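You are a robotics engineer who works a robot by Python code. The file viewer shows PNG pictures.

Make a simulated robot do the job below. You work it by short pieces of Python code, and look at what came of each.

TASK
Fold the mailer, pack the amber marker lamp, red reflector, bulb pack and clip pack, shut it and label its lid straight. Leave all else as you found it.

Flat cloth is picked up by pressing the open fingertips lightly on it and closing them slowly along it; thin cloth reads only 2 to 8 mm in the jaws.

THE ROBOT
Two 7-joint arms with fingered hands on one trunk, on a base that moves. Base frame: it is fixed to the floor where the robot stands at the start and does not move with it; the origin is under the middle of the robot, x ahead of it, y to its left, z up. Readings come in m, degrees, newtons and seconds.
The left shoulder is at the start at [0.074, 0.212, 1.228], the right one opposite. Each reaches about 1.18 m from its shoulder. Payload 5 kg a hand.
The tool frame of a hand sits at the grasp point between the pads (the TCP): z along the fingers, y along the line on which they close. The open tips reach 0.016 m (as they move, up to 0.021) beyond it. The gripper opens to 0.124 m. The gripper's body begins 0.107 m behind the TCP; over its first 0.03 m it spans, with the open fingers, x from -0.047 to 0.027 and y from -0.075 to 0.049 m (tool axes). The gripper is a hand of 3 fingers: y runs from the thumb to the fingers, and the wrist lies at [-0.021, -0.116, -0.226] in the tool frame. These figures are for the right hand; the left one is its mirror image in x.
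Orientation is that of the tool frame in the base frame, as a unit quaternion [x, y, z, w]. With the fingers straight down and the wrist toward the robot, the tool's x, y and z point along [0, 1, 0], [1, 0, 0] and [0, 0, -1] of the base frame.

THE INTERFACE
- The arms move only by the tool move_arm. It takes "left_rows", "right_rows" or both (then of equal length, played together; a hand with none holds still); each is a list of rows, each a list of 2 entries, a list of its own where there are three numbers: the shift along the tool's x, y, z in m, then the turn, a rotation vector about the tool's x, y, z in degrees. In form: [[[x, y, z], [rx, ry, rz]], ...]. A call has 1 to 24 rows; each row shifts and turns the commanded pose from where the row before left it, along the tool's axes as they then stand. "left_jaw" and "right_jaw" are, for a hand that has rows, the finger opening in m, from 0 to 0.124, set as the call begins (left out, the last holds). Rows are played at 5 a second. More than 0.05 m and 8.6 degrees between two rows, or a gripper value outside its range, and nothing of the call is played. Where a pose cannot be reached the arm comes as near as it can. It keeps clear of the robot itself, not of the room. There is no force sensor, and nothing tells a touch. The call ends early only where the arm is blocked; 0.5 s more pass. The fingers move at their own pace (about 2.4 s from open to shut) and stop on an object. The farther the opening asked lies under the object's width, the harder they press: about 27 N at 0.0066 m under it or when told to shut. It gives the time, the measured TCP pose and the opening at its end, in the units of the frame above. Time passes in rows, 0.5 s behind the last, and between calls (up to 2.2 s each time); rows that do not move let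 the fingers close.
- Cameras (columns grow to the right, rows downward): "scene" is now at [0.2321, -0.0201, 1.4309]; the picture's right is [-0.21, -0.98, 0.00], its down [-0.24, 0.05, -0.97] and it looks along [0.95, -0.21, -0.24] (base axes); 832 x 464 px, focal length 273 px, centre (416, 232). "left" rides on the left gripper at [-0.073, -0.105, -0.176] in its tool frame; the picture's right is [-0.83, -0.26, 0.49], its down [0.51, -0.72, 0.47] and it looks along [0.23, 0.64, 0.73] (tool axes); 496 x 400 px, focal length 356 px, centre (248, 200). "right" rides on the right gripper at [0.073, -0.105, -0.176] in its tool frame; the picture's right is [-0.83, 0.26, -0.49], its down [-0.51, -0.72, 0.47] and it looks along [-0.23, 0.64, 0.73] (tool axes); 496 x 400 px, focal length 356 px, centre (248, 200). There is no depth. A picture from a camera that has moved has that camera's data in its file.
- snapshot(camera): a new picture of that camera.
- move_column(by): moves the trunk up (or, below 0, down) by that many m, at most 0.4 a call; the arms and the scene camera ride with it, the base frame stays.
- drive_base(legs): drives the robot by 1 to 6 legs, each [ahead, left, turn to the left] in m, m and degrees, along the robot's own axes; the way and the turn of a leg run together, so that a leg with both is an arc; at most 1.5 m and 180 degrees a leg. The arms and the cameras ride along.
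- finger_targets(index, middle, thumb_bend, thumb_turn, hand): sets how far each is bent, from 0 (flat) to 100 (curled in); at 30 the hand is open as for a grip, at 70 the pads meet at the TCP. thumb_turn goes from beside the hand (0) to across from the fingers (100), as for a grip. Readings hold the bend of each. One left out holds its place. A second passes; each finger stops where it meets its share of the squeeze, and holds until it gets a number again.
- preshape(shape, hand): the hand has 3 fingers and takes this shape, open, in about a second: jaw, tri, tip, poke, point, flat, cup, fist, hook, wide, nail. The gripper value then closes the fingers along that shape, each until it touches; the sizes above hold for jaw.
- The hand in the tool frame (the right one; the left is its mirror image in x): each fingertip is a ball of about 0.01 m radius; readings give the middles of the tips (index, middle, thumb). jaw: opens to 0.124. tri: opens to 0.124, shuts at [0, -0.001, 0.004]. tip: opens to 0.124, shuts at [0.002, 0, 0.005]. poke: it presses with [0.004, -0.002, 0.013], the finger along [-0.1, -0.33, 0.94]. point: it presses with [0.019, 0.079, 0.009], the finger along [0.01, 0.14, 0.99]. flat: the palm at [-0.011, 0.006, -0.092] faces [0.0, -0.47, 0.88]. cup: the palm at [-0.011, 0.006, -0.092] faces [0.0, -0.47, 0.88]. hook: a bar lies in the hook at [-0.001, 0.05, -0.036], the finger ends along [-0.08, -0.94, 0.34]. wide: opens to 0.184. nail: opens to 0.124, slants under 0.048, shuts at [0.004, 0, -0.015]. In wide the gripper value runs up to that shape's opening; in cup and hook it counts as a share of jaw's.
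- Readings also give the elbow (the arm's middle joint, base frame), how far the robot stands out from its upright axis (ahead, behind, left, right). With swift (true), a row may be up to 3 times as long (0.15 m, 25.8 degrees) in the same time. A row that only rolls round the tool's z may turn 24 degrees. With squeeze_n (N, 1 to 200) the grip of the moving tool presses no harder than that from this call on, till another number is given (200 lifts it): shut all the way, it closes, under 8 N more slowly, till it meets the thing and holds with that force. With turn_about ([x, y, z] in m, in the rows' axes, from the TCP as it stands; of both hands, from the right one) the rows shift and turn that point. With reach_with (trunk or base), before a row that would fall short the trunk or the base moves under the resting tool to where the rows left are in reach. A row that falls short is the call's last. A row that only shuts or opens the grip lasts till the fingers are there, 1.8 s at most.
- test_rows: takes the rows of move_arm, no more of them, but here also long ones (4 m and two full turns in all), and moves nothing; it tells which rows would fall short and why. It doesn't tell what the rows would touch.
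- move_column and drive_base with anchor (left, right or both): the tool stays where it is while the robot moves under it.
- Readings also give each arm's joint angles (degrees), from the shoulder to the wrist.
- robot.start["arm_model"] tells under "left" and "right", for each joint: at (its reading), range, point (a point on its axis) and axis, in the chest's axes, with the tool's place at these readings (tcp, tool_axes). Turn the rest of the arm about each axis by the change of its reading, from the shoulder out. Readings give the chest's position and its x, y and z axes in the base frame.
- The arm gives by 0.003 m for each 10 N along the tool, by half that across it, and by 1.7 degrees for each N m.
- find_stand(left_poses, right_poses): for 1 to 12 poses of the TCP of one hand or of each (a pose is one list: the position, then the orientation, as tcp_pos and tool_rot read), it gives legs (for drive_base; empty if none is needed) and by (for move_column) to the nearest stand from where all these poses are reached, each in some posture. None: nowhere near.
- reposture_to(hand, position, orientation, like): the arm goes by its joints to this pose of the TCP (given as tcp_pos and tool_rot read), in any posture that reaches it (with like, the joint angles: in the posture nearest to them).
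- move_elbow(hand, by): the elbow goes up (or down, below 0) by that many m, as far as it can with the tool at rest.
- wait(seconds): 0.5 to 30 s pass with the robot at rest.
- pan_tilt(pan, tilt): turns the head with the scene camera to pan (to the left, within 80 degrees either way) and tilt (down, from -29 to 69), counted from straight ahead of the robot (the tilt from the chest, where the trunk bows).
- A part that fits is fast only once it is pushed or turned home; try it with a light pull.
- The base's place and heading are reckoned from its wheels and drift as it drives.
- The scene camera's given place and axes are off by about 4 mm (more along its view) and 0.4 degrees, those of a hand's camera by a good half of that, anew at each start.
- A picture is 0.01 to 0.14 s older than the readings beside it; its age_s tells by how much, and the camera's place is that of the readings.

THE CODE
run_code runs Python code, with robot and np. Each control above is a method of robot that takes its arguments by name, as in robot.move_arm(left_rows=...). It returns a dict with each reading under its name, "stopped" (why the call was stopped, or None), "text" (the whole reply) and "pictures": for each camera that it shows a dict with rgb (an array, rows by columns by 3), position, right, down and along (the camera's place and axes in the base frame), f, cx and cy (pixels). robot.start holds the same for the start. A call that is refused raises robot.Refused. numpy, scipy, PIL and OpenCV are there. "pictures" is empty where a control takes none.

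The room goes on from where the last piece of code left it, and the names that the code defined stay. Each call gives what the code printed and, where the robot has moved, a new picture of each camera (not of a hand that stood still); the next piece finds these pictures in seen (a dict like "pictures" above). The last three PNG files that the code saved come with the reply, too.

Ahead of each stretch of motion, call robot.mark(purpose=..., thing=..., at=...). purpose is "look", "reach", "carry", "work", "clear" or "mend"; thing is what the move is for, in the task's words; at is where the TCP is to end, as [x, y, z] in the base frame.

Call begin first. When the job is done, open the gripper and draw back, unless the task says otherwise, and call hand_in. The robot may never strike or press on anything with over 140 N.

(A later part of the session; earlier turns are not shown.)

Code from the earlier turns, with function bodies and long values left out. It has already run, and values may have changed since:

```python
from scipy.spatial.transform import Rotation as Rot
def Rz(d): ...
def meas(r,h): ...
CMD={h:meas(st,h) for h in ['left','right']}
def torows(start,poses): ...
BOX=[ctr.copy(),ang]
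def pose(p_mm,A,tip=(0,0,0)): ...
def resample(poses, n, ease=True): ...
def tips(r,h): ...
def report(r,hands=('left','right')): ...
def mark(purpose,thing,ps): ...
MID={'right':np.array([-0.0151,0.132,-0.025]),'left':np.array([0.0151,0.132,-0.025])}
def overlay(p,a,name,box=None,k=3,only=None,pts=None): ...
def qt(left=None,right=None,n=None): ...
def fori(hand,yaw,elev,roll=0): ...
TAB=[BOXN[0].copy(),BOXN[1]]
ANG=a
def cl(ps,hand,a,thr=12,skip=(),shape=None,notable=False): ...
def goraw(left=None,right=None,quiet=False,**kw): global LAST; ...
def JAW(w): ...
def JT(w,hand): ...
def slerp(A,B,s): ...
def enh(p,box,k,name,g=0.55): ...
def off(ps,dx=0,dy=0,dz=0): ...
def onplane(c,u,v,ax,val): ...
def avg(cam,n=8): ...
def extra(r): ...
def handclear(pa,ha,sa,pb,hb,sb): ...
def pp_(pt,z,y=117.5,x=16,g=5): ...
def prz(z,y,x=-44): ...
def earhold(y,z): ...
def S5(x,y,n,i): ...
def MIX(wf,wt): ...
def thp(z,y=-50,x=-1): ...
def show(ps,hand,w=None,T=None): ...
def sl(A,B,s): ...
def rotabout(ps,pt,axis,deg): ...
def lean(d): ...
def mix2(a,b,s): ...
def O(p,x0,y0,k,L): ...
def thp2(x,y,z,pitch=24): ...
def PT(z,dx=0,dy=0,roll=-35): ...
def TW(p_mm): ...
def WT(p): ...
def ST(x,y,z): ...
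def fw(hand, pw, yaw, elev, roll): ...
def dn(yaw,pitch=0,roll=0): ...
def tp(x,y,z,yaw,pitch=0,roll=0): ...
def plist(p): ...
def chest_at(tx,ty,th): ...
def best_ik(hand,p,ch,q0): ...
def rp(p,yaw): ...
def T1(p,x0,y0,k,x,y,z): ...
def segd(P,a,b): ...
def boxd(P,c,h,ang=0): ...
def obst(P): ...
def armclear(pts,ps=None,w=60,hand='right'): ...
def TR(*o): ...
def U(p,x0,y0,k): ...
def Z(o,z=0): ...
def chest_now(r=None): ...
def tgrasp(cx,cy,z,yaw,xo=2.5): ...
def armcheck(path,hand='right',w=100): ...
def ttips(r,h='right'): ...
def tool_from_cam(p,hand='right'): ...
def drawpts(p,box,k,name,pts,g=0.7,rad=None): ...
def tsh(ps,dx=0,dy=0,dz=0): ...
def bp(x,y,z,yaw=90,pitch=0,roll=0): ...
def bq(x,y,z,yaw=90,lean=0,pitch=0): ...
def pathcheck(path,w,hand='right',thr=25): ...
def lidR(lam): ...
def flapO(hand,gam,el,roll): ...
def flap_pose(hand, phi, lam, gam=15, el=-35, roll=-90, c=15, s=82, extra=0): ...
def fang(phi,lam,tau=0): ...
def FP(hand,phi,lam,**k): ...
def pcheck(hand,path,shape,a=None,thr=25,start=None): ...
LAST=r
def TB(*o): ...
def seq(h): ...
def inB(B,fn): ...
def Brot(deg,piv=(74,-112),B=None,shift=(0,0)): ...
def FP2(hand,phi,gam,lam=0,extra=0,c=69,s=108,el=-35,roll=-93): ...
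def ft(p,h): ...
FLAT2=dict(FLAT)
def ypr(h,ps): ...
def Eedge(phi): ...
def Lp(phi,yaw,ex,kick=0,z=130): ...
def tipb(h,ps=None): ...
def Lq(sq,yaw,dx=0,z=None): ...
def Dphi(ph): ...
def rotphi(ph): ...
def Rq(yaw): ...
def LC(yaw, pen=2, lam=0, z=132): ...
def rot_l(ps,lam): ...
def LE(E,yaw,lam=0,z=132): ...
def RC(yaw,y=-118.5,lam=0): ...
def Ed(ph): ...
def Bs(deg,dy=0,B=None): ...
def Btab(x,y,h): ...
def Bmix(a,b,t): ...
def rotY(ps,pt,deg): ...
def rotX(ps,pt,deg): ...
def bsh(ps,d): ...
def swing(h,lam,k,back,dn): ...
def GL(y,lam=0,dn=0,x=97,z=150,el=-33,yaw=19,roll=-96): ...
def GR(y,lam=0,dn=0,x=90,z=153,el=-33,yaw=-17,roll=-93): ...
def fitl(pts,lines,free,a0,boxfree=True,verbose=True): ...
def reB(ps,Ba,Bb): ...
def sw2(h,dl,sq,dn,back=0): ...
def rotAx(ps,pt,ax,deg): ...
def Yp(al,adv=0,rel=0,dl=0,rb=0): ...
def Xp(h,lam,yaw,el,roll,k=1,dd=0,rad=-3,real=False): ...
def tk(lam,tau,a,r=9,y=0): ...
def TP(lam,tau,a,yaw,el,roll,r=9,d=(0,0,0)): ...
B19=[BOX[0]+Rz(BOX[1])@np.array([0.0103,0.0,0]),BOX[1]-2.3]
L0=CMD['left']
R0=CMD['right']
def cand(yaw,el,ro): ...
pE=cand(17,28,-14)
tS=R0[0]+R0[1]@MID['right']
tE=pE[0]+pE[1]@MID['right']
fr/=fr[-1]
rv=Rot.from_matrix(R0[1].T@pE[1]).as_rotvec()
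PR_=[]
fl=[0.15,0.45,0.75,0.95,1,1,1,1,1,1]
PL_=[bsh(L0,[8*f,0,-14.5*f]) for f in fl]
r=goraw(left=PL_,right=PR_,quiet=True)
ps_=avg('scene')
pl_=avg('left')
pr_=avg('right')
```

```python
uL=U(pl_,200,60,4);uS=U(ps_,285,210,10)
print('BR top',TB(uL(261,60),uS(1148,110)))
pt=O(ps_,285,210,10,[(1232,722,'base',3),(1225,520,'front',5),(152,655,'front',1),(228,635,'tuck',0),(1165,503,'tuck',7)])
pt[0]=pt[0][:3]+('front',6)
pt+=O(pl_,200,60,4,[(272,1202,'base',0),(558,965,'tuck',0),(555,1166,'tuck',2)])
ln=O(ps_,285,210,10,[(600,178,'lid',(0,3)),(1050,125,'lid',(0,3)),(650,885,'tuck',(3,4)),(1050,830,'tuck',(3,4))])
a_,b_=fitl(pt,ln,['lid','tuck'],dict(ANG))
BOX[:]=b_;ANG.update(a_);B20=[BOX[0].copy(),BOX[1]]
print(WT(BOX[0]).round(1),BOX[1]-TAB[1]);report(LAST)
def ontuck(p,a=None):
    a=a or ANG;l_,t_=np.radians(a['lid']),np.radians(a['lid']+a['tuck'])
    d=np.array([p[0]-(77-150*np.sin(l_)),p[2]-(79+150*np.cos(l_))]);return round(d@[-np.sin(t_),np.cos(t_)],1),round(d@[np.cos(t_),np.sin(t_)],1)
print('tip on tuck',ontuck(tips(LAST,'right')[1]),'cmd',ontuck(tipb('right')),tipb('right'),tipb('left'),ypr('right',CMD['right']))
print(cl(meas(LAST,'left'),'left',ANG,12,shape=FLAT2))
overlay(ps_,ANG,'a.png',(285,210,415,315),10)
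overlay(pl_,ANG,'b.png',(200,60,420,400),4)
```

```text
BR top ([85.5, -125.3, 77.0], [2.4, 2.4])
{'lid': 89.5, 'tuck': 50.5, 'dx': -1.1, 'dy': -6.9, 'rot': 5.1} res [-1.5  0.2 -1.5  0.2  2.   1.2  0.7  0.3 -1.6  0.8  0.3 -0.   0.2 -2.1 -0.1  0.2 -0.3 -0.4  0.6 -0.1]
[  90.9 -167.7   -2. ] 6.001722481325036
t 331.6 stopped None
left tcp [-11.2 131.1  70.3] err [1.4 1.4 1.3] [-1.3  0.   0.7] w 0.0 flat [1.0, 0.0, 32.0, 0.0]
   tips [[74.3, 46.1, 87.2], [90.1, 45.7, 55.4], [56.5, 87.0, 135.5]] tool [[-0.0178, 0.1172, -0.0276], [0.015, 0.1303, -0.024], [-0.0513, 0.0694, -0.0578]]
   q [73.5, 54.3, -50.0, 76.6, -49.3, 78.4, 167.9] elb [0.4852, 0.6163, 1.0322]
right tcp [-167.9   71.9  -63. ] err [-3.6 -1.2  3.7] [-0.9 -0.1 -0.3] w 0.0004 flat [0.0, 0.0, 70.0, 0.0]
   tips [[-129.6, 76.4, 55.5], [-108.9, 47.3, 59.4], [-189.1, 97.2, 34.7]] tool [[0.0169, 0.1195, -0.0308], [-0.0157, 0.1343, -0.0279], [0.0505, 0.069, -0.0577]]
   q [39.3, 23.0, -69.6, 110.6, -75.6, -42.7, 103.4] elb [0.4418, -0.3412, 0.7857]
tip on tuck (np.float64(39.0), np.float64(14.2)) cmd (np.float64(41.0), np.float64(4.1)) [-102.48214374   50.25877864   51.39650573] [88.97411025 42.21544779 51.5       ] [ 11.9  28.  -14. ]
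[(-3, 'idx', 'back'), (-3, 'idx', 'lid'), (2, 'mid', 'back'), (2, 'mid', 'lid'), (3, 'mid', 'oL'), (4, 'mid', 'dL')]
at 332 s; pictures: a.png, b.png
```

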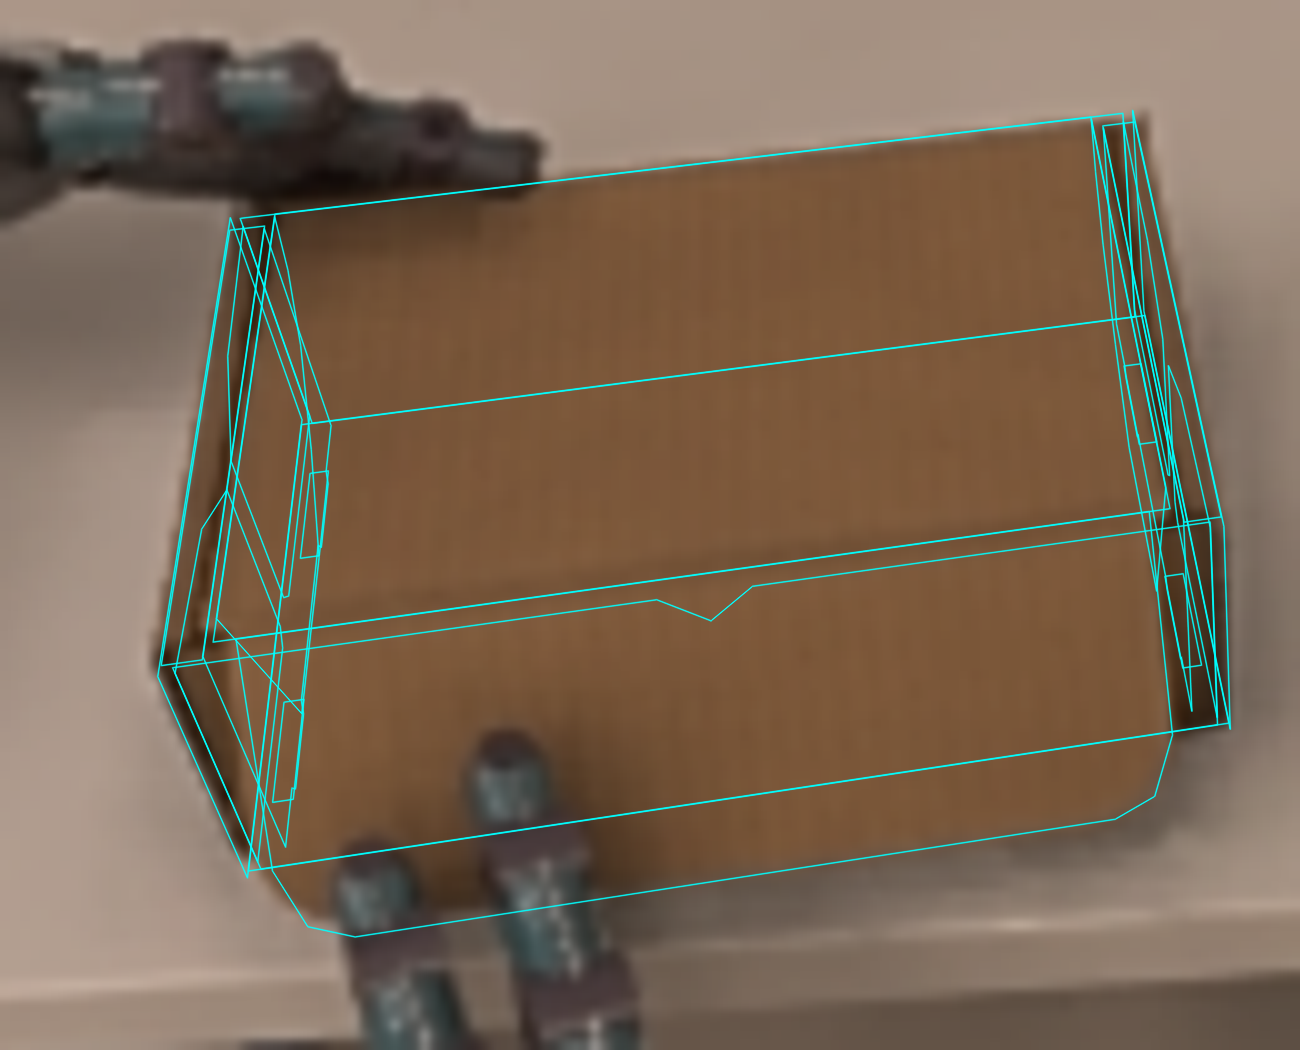

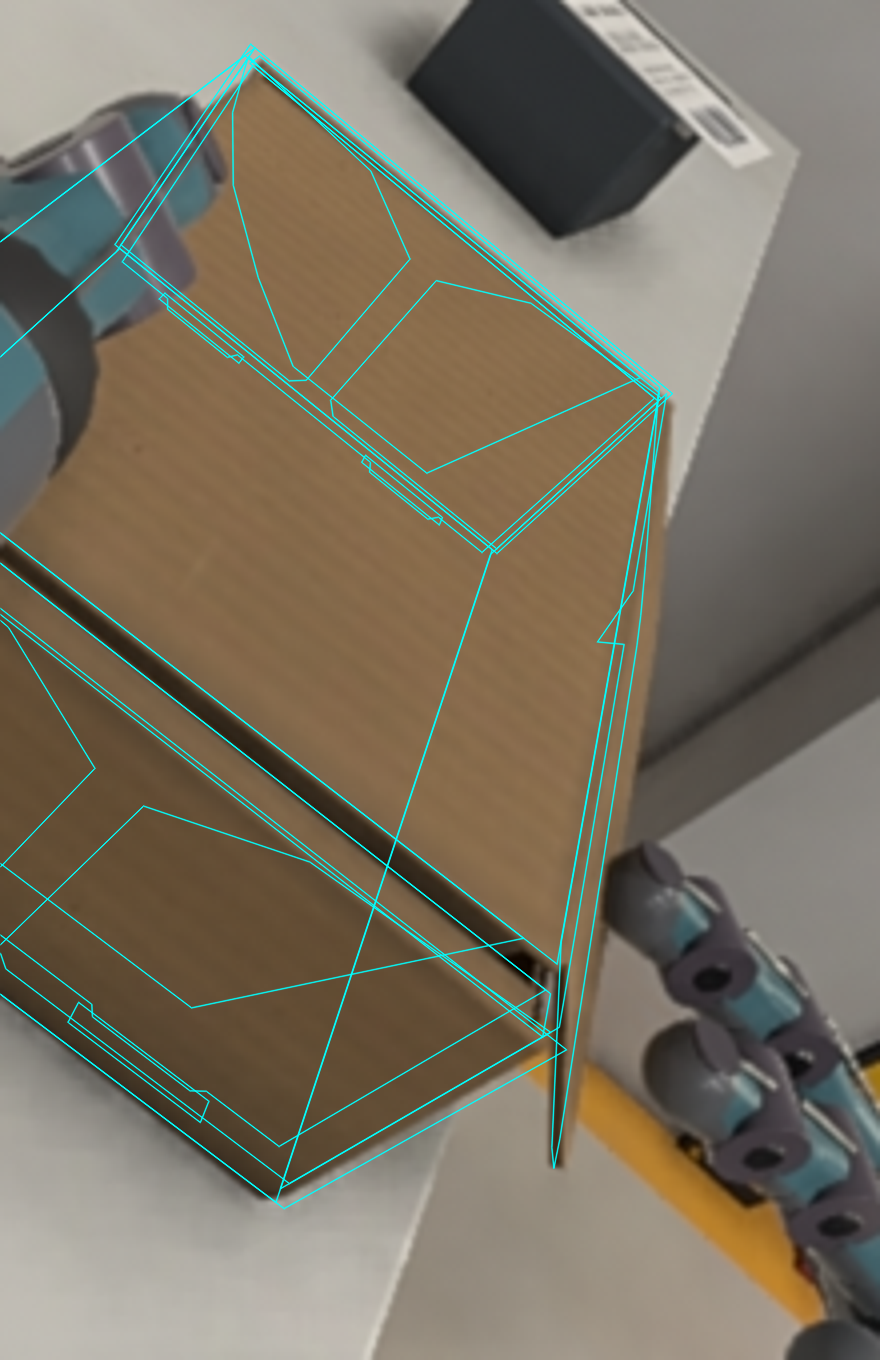

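```python
YC=tipb('right')[1];yr=11.9
def TQ(lam,tau,a,nn,el,yaw=None,ro=-14): return TP(lam,tau,a,yaw or yr,el,ro,r=nn-1.5)
TS=[(89.2,53,39,5,28),(88,60,37,6.5,29),(86.5,67,36,7,30.5),(84,74,35.5,7.5,32),(80,81,35.5,7.5,33.5),(74,87,36,7.5,35)]
PR_=[TQ(*x) for x in TS];L0=CMD['left']
PL_=[bsh(L0,[1.5*f,0,7*f]) for f in (0,0.1,0.35,0.65,0.9,1)]
print([tipb('right',p).round().tolist() for p in PR_],qt(left=PL_,right=PR_))
mark('work','mailer tuck flap',PR_[-1])
r=goraw(left=PL_,right=PR_,quiet=True)
ANG.update(lid=74,tuck=87);report(r)
ps_=avg('scene');pl_=avg('left');pr_=avg('right')
overlay(ps_,ANG,'a.png',(285,210,415,315),10)
overlay(pl_,ANG,'b.png',(200,60,420,400),4)
```

```text
[[-101.0, 50.0, 53.0], [-98.0, 50.0, 56.0], [-95.0, 50.0, 59.0], [-92.0, 50.0, 65.0], [-89.0, 50.0, 74.0], [-86.0, 50.0, 89.0]] (3, 'ok')
t 333.4 stopped None
left tcp [ -7.4 132.2  76.1] err [3.6 2.4 0.1] [-0.9  0.2 -0. ] w 0.0 flat [0.0, 0.0, 32.0, 0.0]
   tips [[82.8, 48.4, 89.4], [94.7, 45.2, 60.0], [60.7, 87.1, 140.3]] tool [[-0.014, 0.1191, -0.031], [0.0143, 0.1321, -0.0243], [-0.0513, 0.0694, -0.0578]]
   q [74.3, 54.3, -50.2, 76.6, -49.6, 78.8, 169.1] elb [0.4889, 0.6174, 1.038]
right tcp [-134.6   76.2  -35.5] err [-1.3  0.1 -0.3] [-0.6 -0.1 -0.7] w 0.0004 flat [0.0, 3.0, 70.0, 0.0]
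   tips [[-110.5, 78.6, 86.7], [-86.4, 54.7, 81.2], [-167.3, 99.7, 59.5]] tool [[0.0169, 0.1195, -0.0308], [-0.0144, 0.126, -0.018], [0.0505, 0.069, -0.0577]]
   q [42.3, 21.5, -69.5, 107.6, -83.7, -42.4, 110.3] elb [0.4643, -0.3285, 0.7899]
at 334 s; pictures: scene, right, left, a.png, b.png
```

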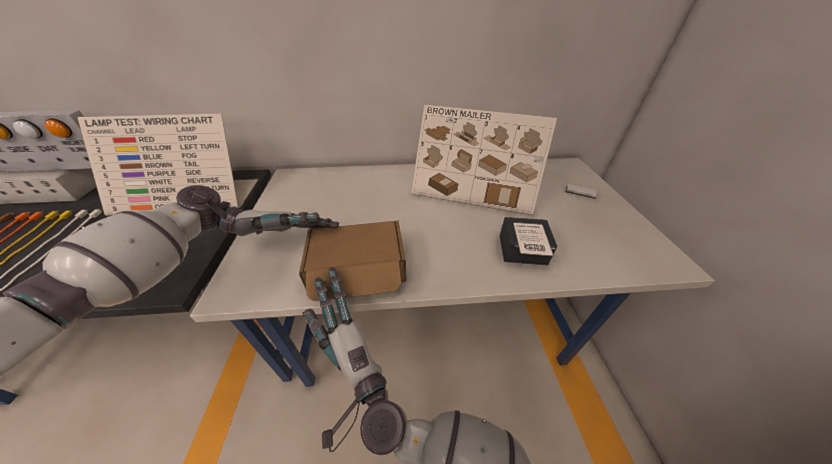

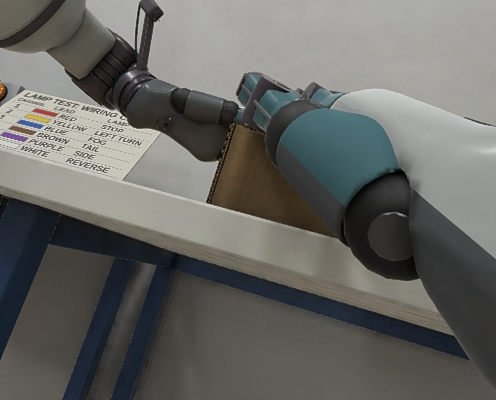

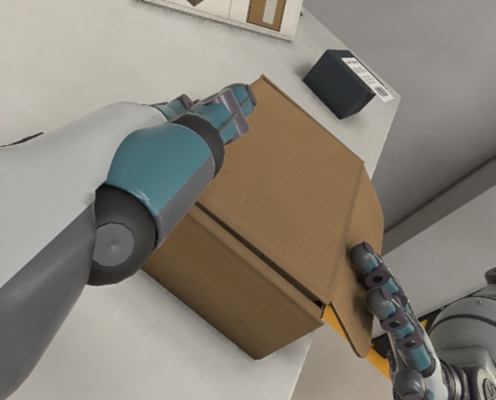

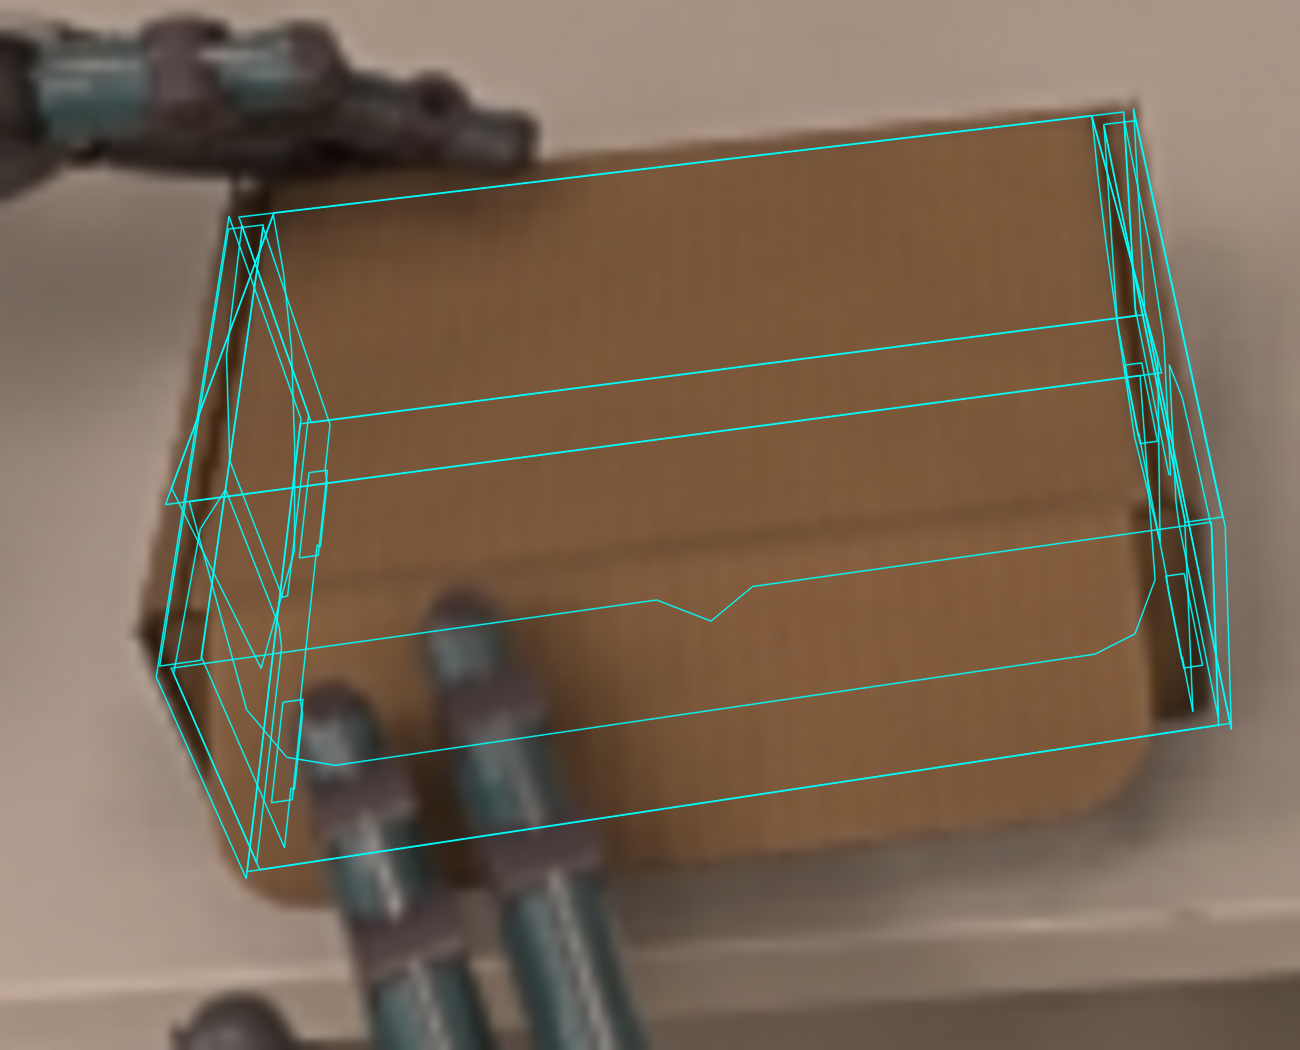

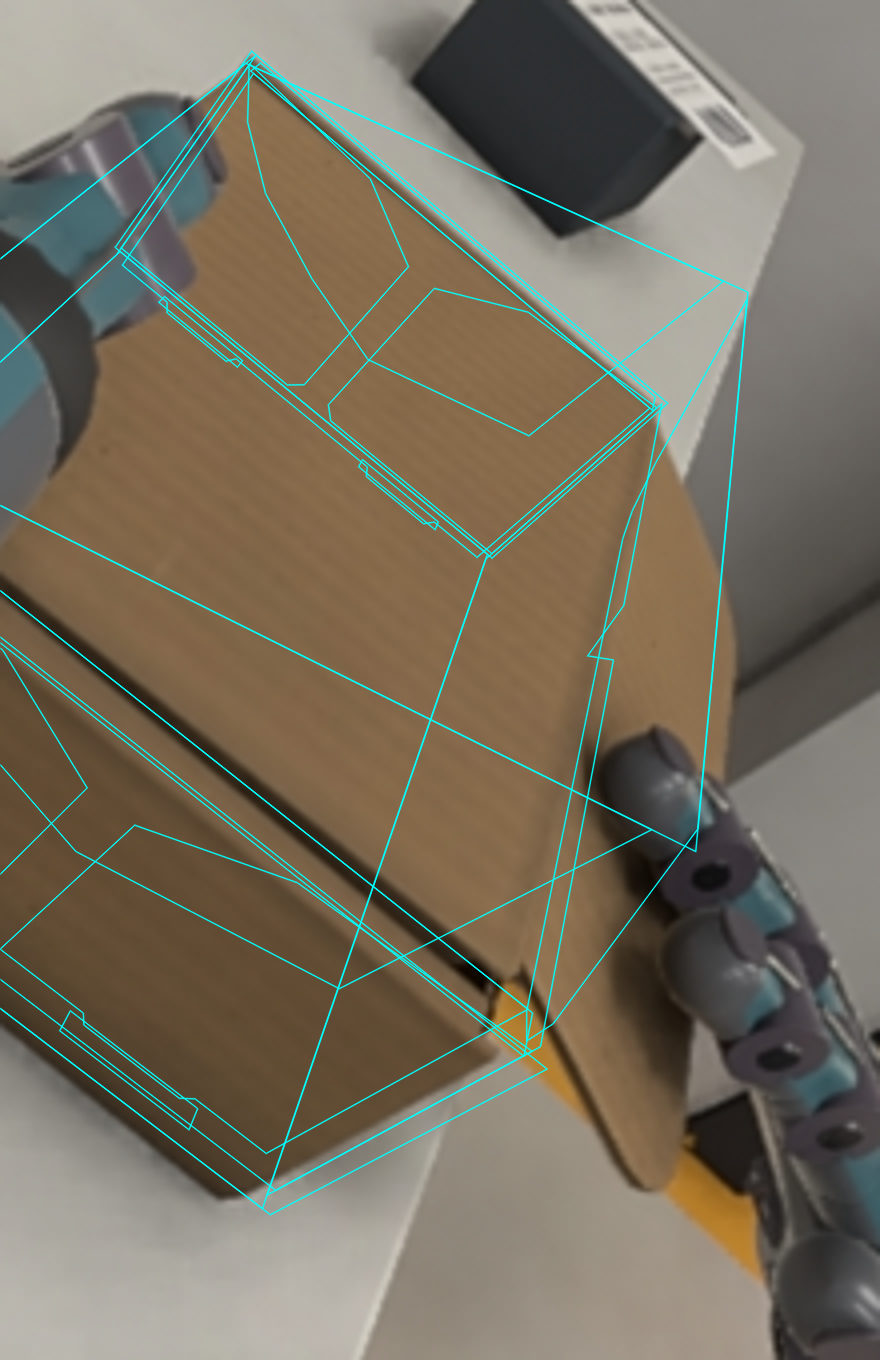

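```python
pt=O(ps_,285,210,10,[(1212,715,'front',6),(1205,510,'front',5),(138,632,'front',1),(207,608,'tuck',0),(1133,502,'tuck',7)])
pt+=O(pl_,200,60,4,[(222,1200,'base',0),(520,968,'tuck',0)])
ln=O(ps_,285,210,10,[(600,157,'lid',(0,3)),(1050,112,'lid',(0,3)),(650,868,'tuck',(3,4)),(1020,820,'tuck',(3,4))])
a_,b_=fitl(pt,ln,['lid','tuck'],dict(ANG,lid=89,tuck=25))
BOX[:]=b_;ANG.update(a_);B21=[BOX[0].copy(),BOX[1]]
print(WT(BOX[0]).round(1),BOX[1]-TAB[1]);report(LAST);print(tipb('left'))
print(JAW(0),JAW(124))
def JP(p,pitch,yaw=8,roll=0,pt=(0,0,0)):
    # right hand, jaw axis 'pitch' degrees above level, fingers on top
    return pose(p,fori('right',yaw,pitch+61.9,roll),np.array(pt,float))
p=JP([-200,45,140],-20);print((Rz(-BOX[1])@p[1]).round(2))
for pit in (-10,-20,-30):
    path=[JP([-200,40,140],pit),JP([-140,48,118],pit),JP([-100,48,108],pit),JP([-65,48,105],pit-5),JP([-80,48,90],pit-25)]
    print(pit,qt(right=path[:1]),qt(right=path),armcheck(path[:1],'right',0),armcheck(path,'right',0))
```

```text
{'lid': 88.9, 'tuck': 24.8, 'dx': 5.2, 'dy': 3.1, 'rot': -1.1} res [-1.3  0.3 -1.5  0.5  1.6  1.3  0.8  0.5 -0.4 -0.3  0.2  0.5 -0.6 -1.5  0.3  0.1  0.2 -0.2]
[  95.7 -164.    -2. ] 4.910183275703368
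t 333.4 stopped None
left tcp [-15.1 128.8  76.1] err [3.6 2.5 0.1] [-0.9  0.2 -0. ] w 0.0 flat [0.0, 0.0, 32.0, 0.0]
   tips [[76.8, 46.8, 89.4], [88.7, 43.8, 60.0], [53.9, 85.0, 140.3]] tool [[-0.014, 0.1191, -0.031], [0.0143, 0.1321, -0.0243], [-0.0513, 0.0694, -0.0578]]
   q [74.3, 54.3, -50.2, 76.6, -49.6, 78.8, 169.1] elb [0.4889, 0.6174, 1.038]
right tcp [-141.2   70.4  -35.5] err [-1.3  0.1 -0.3] [-0.6 -0.1 -0.7] w 0.0004 flat [0.0, 3.0, 70.0, 0.0]
   tips [[-117.1, 73.3, 86.7], [-92.6, 49.8, 81.2], [-174.3, 93.3, 59.5]] tool [[0.0169, 0.1195, -0.0308], [-0.0144, 0.126, -0.018], [0.0505, 0.069, -0.0577]]
   q [42.3, 21.5, -69.5, 107.6, -83.7, -42.4, 110.3] elb [0.4643, -0.3285, 0.7899]
[84.5345549  40.72082439 58.5       ]
{'idx0': ([np.float64(0.012), np.float64(0.04), np.float64(-0.088)], [np.float64(0.012), np.float64(0.03974743176890756), np.float64(-0.03800063791118288)], 0.012, 0.012), 'idx1': ([np.float64(0.012), np.float64(0.03974743176890756), np.float64(-0.03800063791118288)], [np.float64(0.01025), np.float64(0.02), np.float64(-0.012820508075688774)], 0.012, 0.0115), 'idx2': ([np.float64(0.01025), np.float64(0.02), np.float64(-0.012820508075688774)], [np.float64(0.0085), np.float64(0.01), np.float64(0.0045)], 0.0115, 0.01), 'mid0': ([np.float64(-0.014), np.float64(0.044), np.float64(-0.092)], [np.float64(-0.014), np.float64(0.045298023953166205), np.float64(-0.03501478144450961)], 0.012, 0.012), 'mid1': ([np.float64(-0.014), np.float64(0.045298023953166205), np.float64(-0.03501478144450961)], [np.float64(-0.015), np.float64(0.02285575219373079), np.float64(-0.010820888862379559)], 0.012, 0.0115), 'mid2': ([np.float64(-0.015), np.float64(0.02285575219373079), np.float64(-0.010820888862379559)], [np.float64(-0.016), np.float64(0.01), np.float64(0.0045)],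 0.0115, 0.01), 'th0': ([np.float64(0.012), np.float64(-0.035), np.float64(-0.12)], [np.float64(0.006), np.float64(-0.0303681272238601), np.float64(-0.06218524622048751)], 0.021, 0.016), 'th1': ([np.float64(0.006), np.float64(-0.0303681272238601), np.float64(-0.06218524622048751)], [np.float64(0.002), np.float64(-0.02648656378147824), np.float64(-0.01861710519580278)], 0.016, 0.014), 'th2': ([np.float64(0.002), np.float64(-0.02648656378147824), np.float64(-0.01861710519580278)], [np.float64(0.0), np.float64(-0.011), np.float64(0.0035)], 0.014, 0.011), 'palmA': ([-0.017, 0.04, -0.075], [-0.019, -0.055, -0.15], 0.017, 0.022), 'palmB': ([0.012, 0.035, -0.078], [0.0, -0.055, -0.15], 0.016, 0.022), 'wrist': ([-0.021, -0.075, -0.172], [-0.021, -0.116, -0.226], 0.042, 0.058), 'cam': ([0.075, -0.108, -0.18], [0.078, -0.118, -0.192], 0.02, 0.02)} {'idx0': ([np.float64(0.012), np.float64(0.04), np.float64(-0.088)], [np.float64(0.012), np.float64(0.06978243204835997), np.float64(-0.04783774481823984)], 0.012, 0.012), 'idx1': ([np.float64(0.012), np.float64(0.06978243204835997), np.float64(-0.04783774481823984)], [np.float64(0.01025), np.float64(0.07282689853248173), np.float64(-0.015982898659027914)], 0.012, 0.0115), 'idx2': ([np.float64(0.01025), np.float64(0.07282689853248173), np.float64(-0.015982898659027914)], [np.float64(0.0085), np.float64(0.072), np.float64(0.004)], 0.0115, 0.01), 'mid0': ([np.float64(-0.014), np.float64(0.044), np.float64(-0.092)], [np.float64(-0.014), np.float64(0.07998762706620485), np.float64(-0.04779716413912157)], 0.012, 0.012), 'mid1': ([np.float64(-0.014), np.float64(0.07998762706620485), np.float64(-0.04779716413912157)], [np.float64(-0.015), np.float64(0.07876904627819288), np.float64(-0.01481967089201305)], 0.012, 0.0115), 'mid2': ([np.float64(-0.015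), np.float64(0.07876904627819288), np.float64(-0.01481967089201305)], [np.float64(-0.016), np.float64(0.072), np.float64(0.004)], 0.0115, 0.01), 'th0': ([np.float64(0.012), np.float64(-0.035), np.float64(-0.12)], [np.float64(0.006), np.float64(-0.05568851812902495), np.float64(-0.06581526767044978)], 0.021, 0.016), 'th1': ([np.float64(0.006), np.float64(-0.05568851812902495), np.float64(-0.06581526767044978)], [np.float64(0.002), np.float64(-0.06576482244032884), np.float64(-0.024012539393147125)], 0.016, 0.014), 'th2': ([np.float64(0.002), np.float64(-0.06576482244032884), np.float64(-0.024012539393147125)], [np.float64(0.0), np.float64(-0.073), np.float64(0.002)], 0.014, 0.011), 'palmA': ([-0.017, 0.04, -0.075], [-0.019, -0.055, -0.15], 0.017, 0.022), 'palmB': ([0.012, 0.035, -0.078], [0.0, -0.055, -0.15], 0.016, 0.022), 'wrist': ([-0.021, -0.075, -0.172], [-0.021, -0.116, -0.226], 0.042, 0.058), 'cam': ([0.075, -0.108, -0.18], [0.078, -0.118, -0.192], 0.02, 0.02)}
[[-0.14  0.34  0.93]
 [ 0.99  0.05  0.13]
 [ 0.    0.94 -0.34]]
-10 (6, 'ok') (12, 'ok') (6, [38.0, 20.0, -69.0, 124.0, -93.0, -53.0, 86.0], [-492.0, -617.0, -45.0], {'table': (67, 'palmA')}) (12, [49.0, 14.0, -63.0, 119.0, -49.0, -58.0, 63.0], [-398.0, -581.0, -27.0], {'table': (69, 'palmA')})
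-20 (6, 'ok') (12, 'ok') (6, [39.0, 19.0, -69.0, 129.0, -76.0, -56.0, 72.0], [-485.0, -611.0, -45.0], {'table': (67, 'palmA')}) (12, [53.0, 13.0, -62.0, 121.0, -34.0, -66.0, 54.0], [-369.0, -573.0, -16.0], {'table': (68, 'palmA')})
-30 (6, 'ok') (12, 'ok') (6, [43.0, 18.0, -70.0, 133.0, -60.0, -64.0, 60.0], [-455.0, -604.0, -40.0], {'table': (66, 'palmA')}) (12, [57.0, 11.0, -61.0, 122.0, -22.0, -76.0, 49.0], [-339.0, -560.0, -2.0], {'table': (68, 'palmA')})
at 334 s; pictures: scene
```

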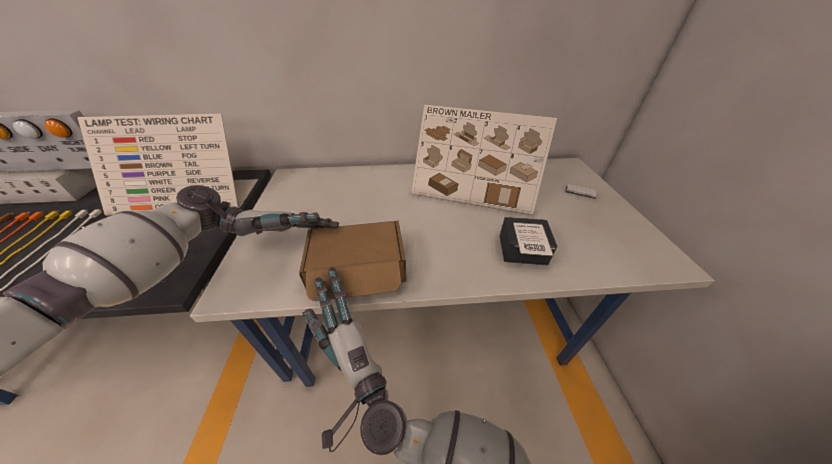

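```python
import inspect, time
ps_=avg('scene');pl_=avg('left');pr_=avg('right')
overlay(ps_,ANG,'a.png',(260,120,600,400),3,only=['lid','tuck','front'])
enh(pl_,(0,0,496,400),2,'b.png',0.7)
enh(pr_,(0,0,496,400),2,'c.png',0.7)
report(LAST)
print(BOX, WT(BOX[0]))
```

```text
t 333.4 stopped None
left tcp [-15.1 128.8  76.1] err [3.6 2.5 0.1] [-0.9  0.2 -0. ] w 0.0 flat [0.0, 0.0, 32.0, 0.0]
   tips [[76.8, 46.8, 89.4], [88.7, 43.8, 60.0], [53.9, 85.0, 140.3]] tool [[-0.014, 0.1191, -0.031], [0.0143, 0.1321, -0.0243], [-0.0513, 0.0694, -0.0578]]
   q [74.3, 54.3, -50.2, 76.6, -49.6, 78.8, 169.1] elb [0.4889, 0.6174, 1.038]
right tcp [-141.2   70.4  -35.5] err [-1.3  0.1 -0.3] [-0.6 -0.1 -0.7] w 0.0004 flat [0.0, 3.0, 70.0, 0.0]
   tips [[-117.1, 73.3, 86.7], [-92.6, 49.8, 81.2], [-174.3, 93.3, 59.5]] tool [[0.0169, 0.1195, -0.0308], [-0.0144, 0.126, -0.018], [0.0505, 0.069, -0.0577]]
   q [42.3, 21.5, -69.5, 107.6, -83.7, -42.4, 110.3] elb [0.4643, -0.3285, 0.7899]
[array([0.93440036, 0.22923838, 0.81848828]), np.float64(14.670119942079591)] [  95.73699604 -164.02545809   -2.        ]
at 334 s; pictures: a.png, b.png, c.png
```

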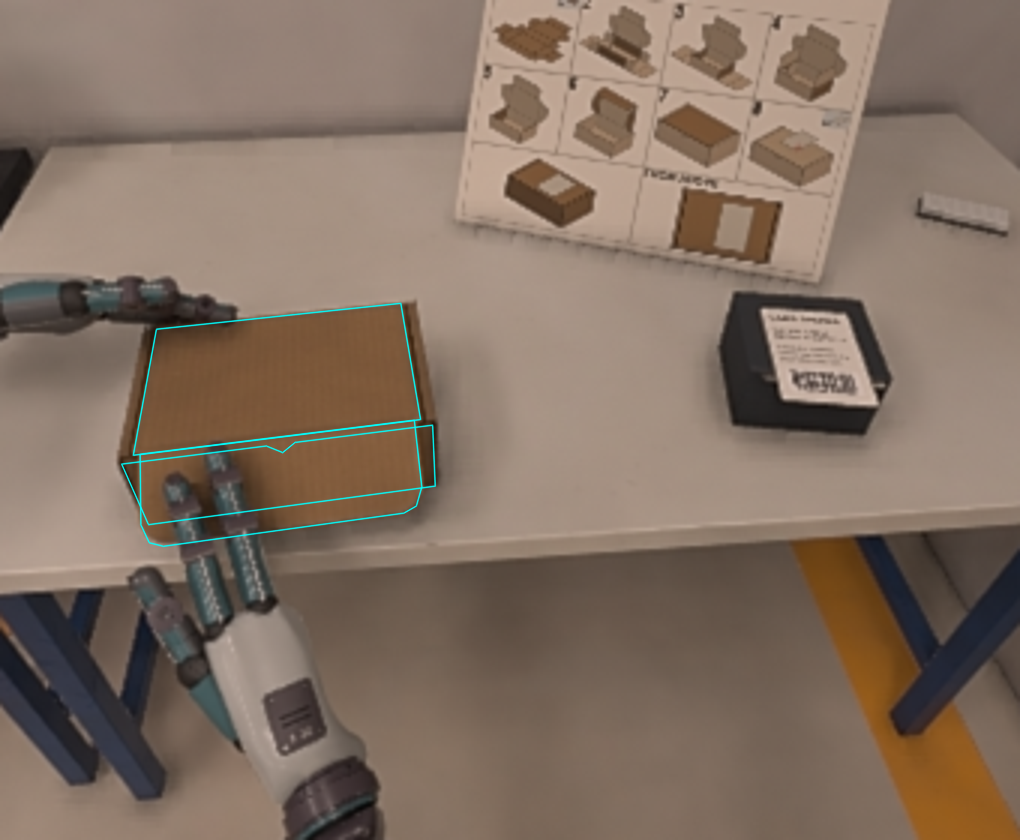

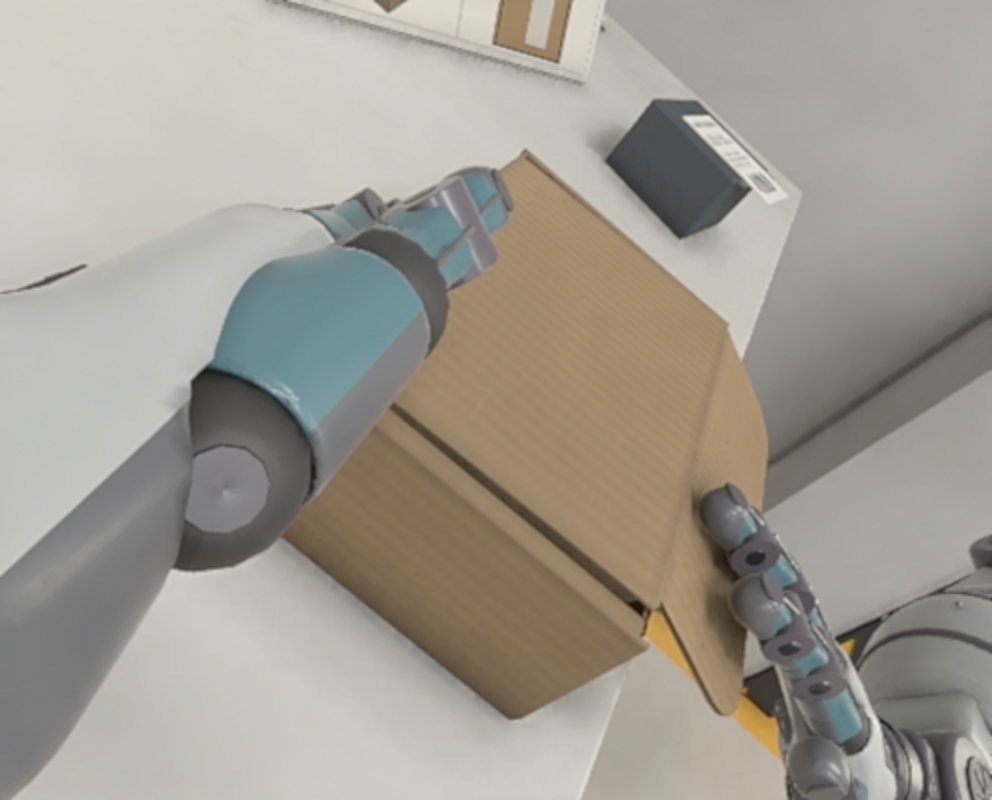

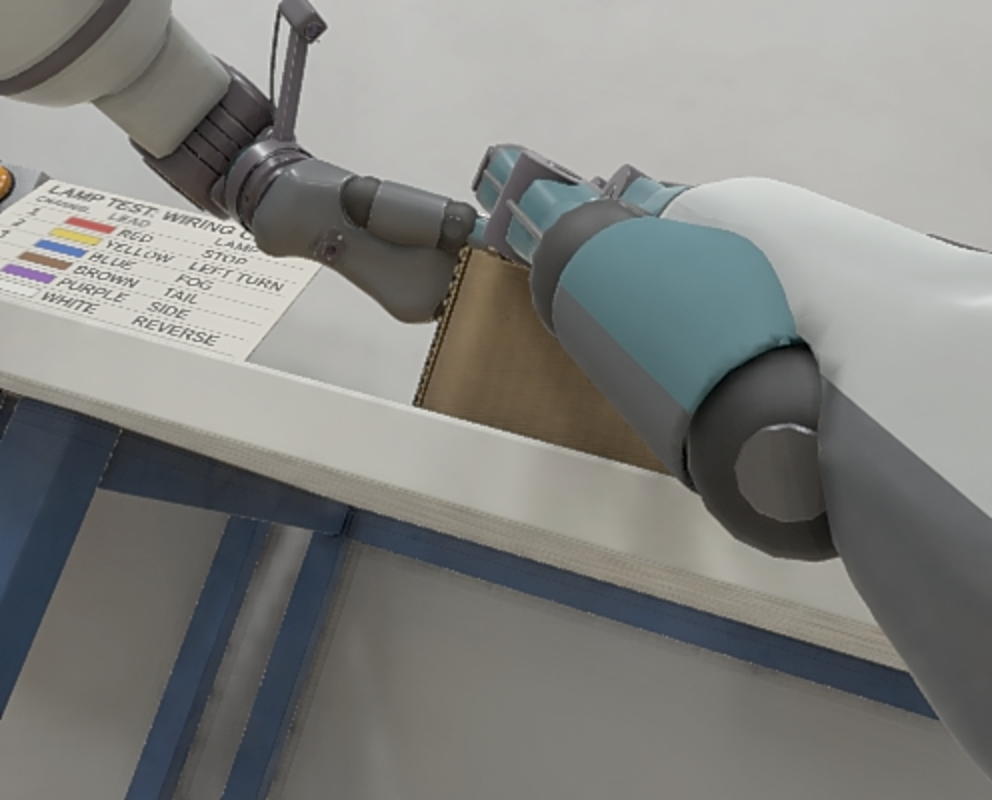

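```python
p0=CMD['right']
pj=JP([-205,45,140],-20)
w1=(bsh(p0,(-22,-10,95))[0],Rot.from_matrix(p0[1]).as_matrix()@Rot.from_rotvec(0.45*Rot.from_matrix(p0[1].T@pj[1]).as_rotvec()).as_matrix())
path=resample([p0,w1,pj],8)
for p in path: print(tipb('right',p).round(0) if hasattr(tipb('right',p),'round') else tipb('right',p))
print(robot.test_rows(right_rows=torows(p0,path))['text'])
```

```text
[-98.  44. 106.]
[-107.   43.  134.]
[-116.   42.  162.]
[-126.   40.  190.]
[-143.   38.  215.]
[-160.   36.  240.]
[-174.   34.  261.]
[-181.   33.  273.]
every row is in reach
right fingertips at the last pose, as now bent (base frame): [[0.729, 0.241, 1.081], [0.752, 0.214, 1.091], [0.676, 0.255, 1.043]]
at 334 s; pictures: scene
```

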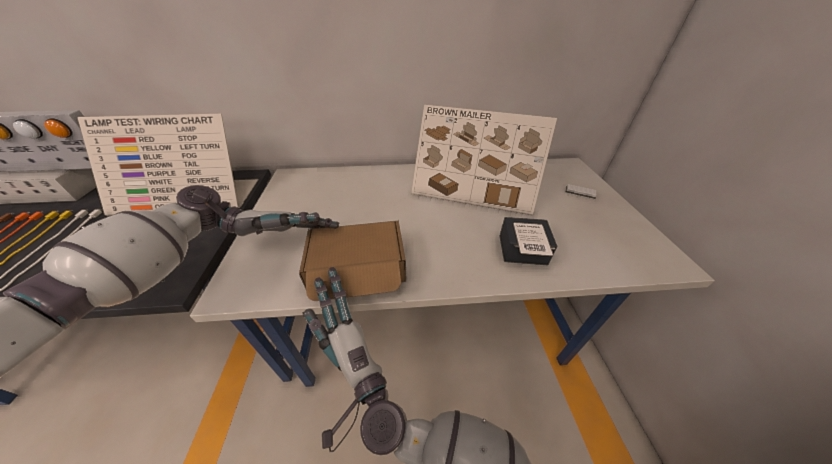

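```python
mark('reach','mailer tuck flap',pj)
r=goraw(right=path,quiet=True)
r=robot.preshape(shape='jaw',hand='right');LAST=r
report(r)
ps_=avg('scene');pl_=avg('left');pr_=avg('right')
a_=dict(ANG);a_.update(lid=70,tuck=18)
overlay(ps_,a_,'a.png',(260,120,600,400),3,only=['lid','tuck','front'])
overlay(pl_,a_,'b.png',None,2,only=['lid','tuck','front'])
overlay(pr_,a_,'c.png',None,2,only=['lid','tuck','front'])
```

```text
t 337.2 stopped None
left tcp [-16.7 127.   76.3] err [2.  0.7 0.3] [-0.5  0.1  0.3] w 0.119 flat [1.0, 0.0, 32.0, 0.0]
   tips [[71.5, 43.6, 90.6], [81.6, 43.1, 57.5], [52.0, 82.9, 140.6]] tool [[-0.0159, 0.1177, -0.0289], [0.0161, 0.128, -0.0204], [-0.0513, 0.0694, -0.0578]]
   q [74.3, 54.3, -50.3, 76.6, -49.6, 79.0, 169.0] elb [0.4898, 0.6174, 1.0362]
right tcp [-205.4   44.6  138.6] err [-0.4 -0.4 -1.4] [ 0.1  0.3 -0.4] w 0.1187 jaw [29.0, 28.0, 33.0, 92.0]
   tips [[-178.6, 57.9, 207.3], [-172.3, 34.4, 209.1], [-223.9, 51.6, 77.6]] tool [[0.0089, 0.0743, 0.003], [-0.0153, 0.0769, 0.005], [0.0099, -0.0632, 0.0048]]
   q [38.7, 18.9, -69.1, 129.5, -76.1, -55.5, 71.5] elb [0.4346, -0.3096, 0.774]
at 337 s; pictures: scene, right, left, a.png, b.png, c.png
```

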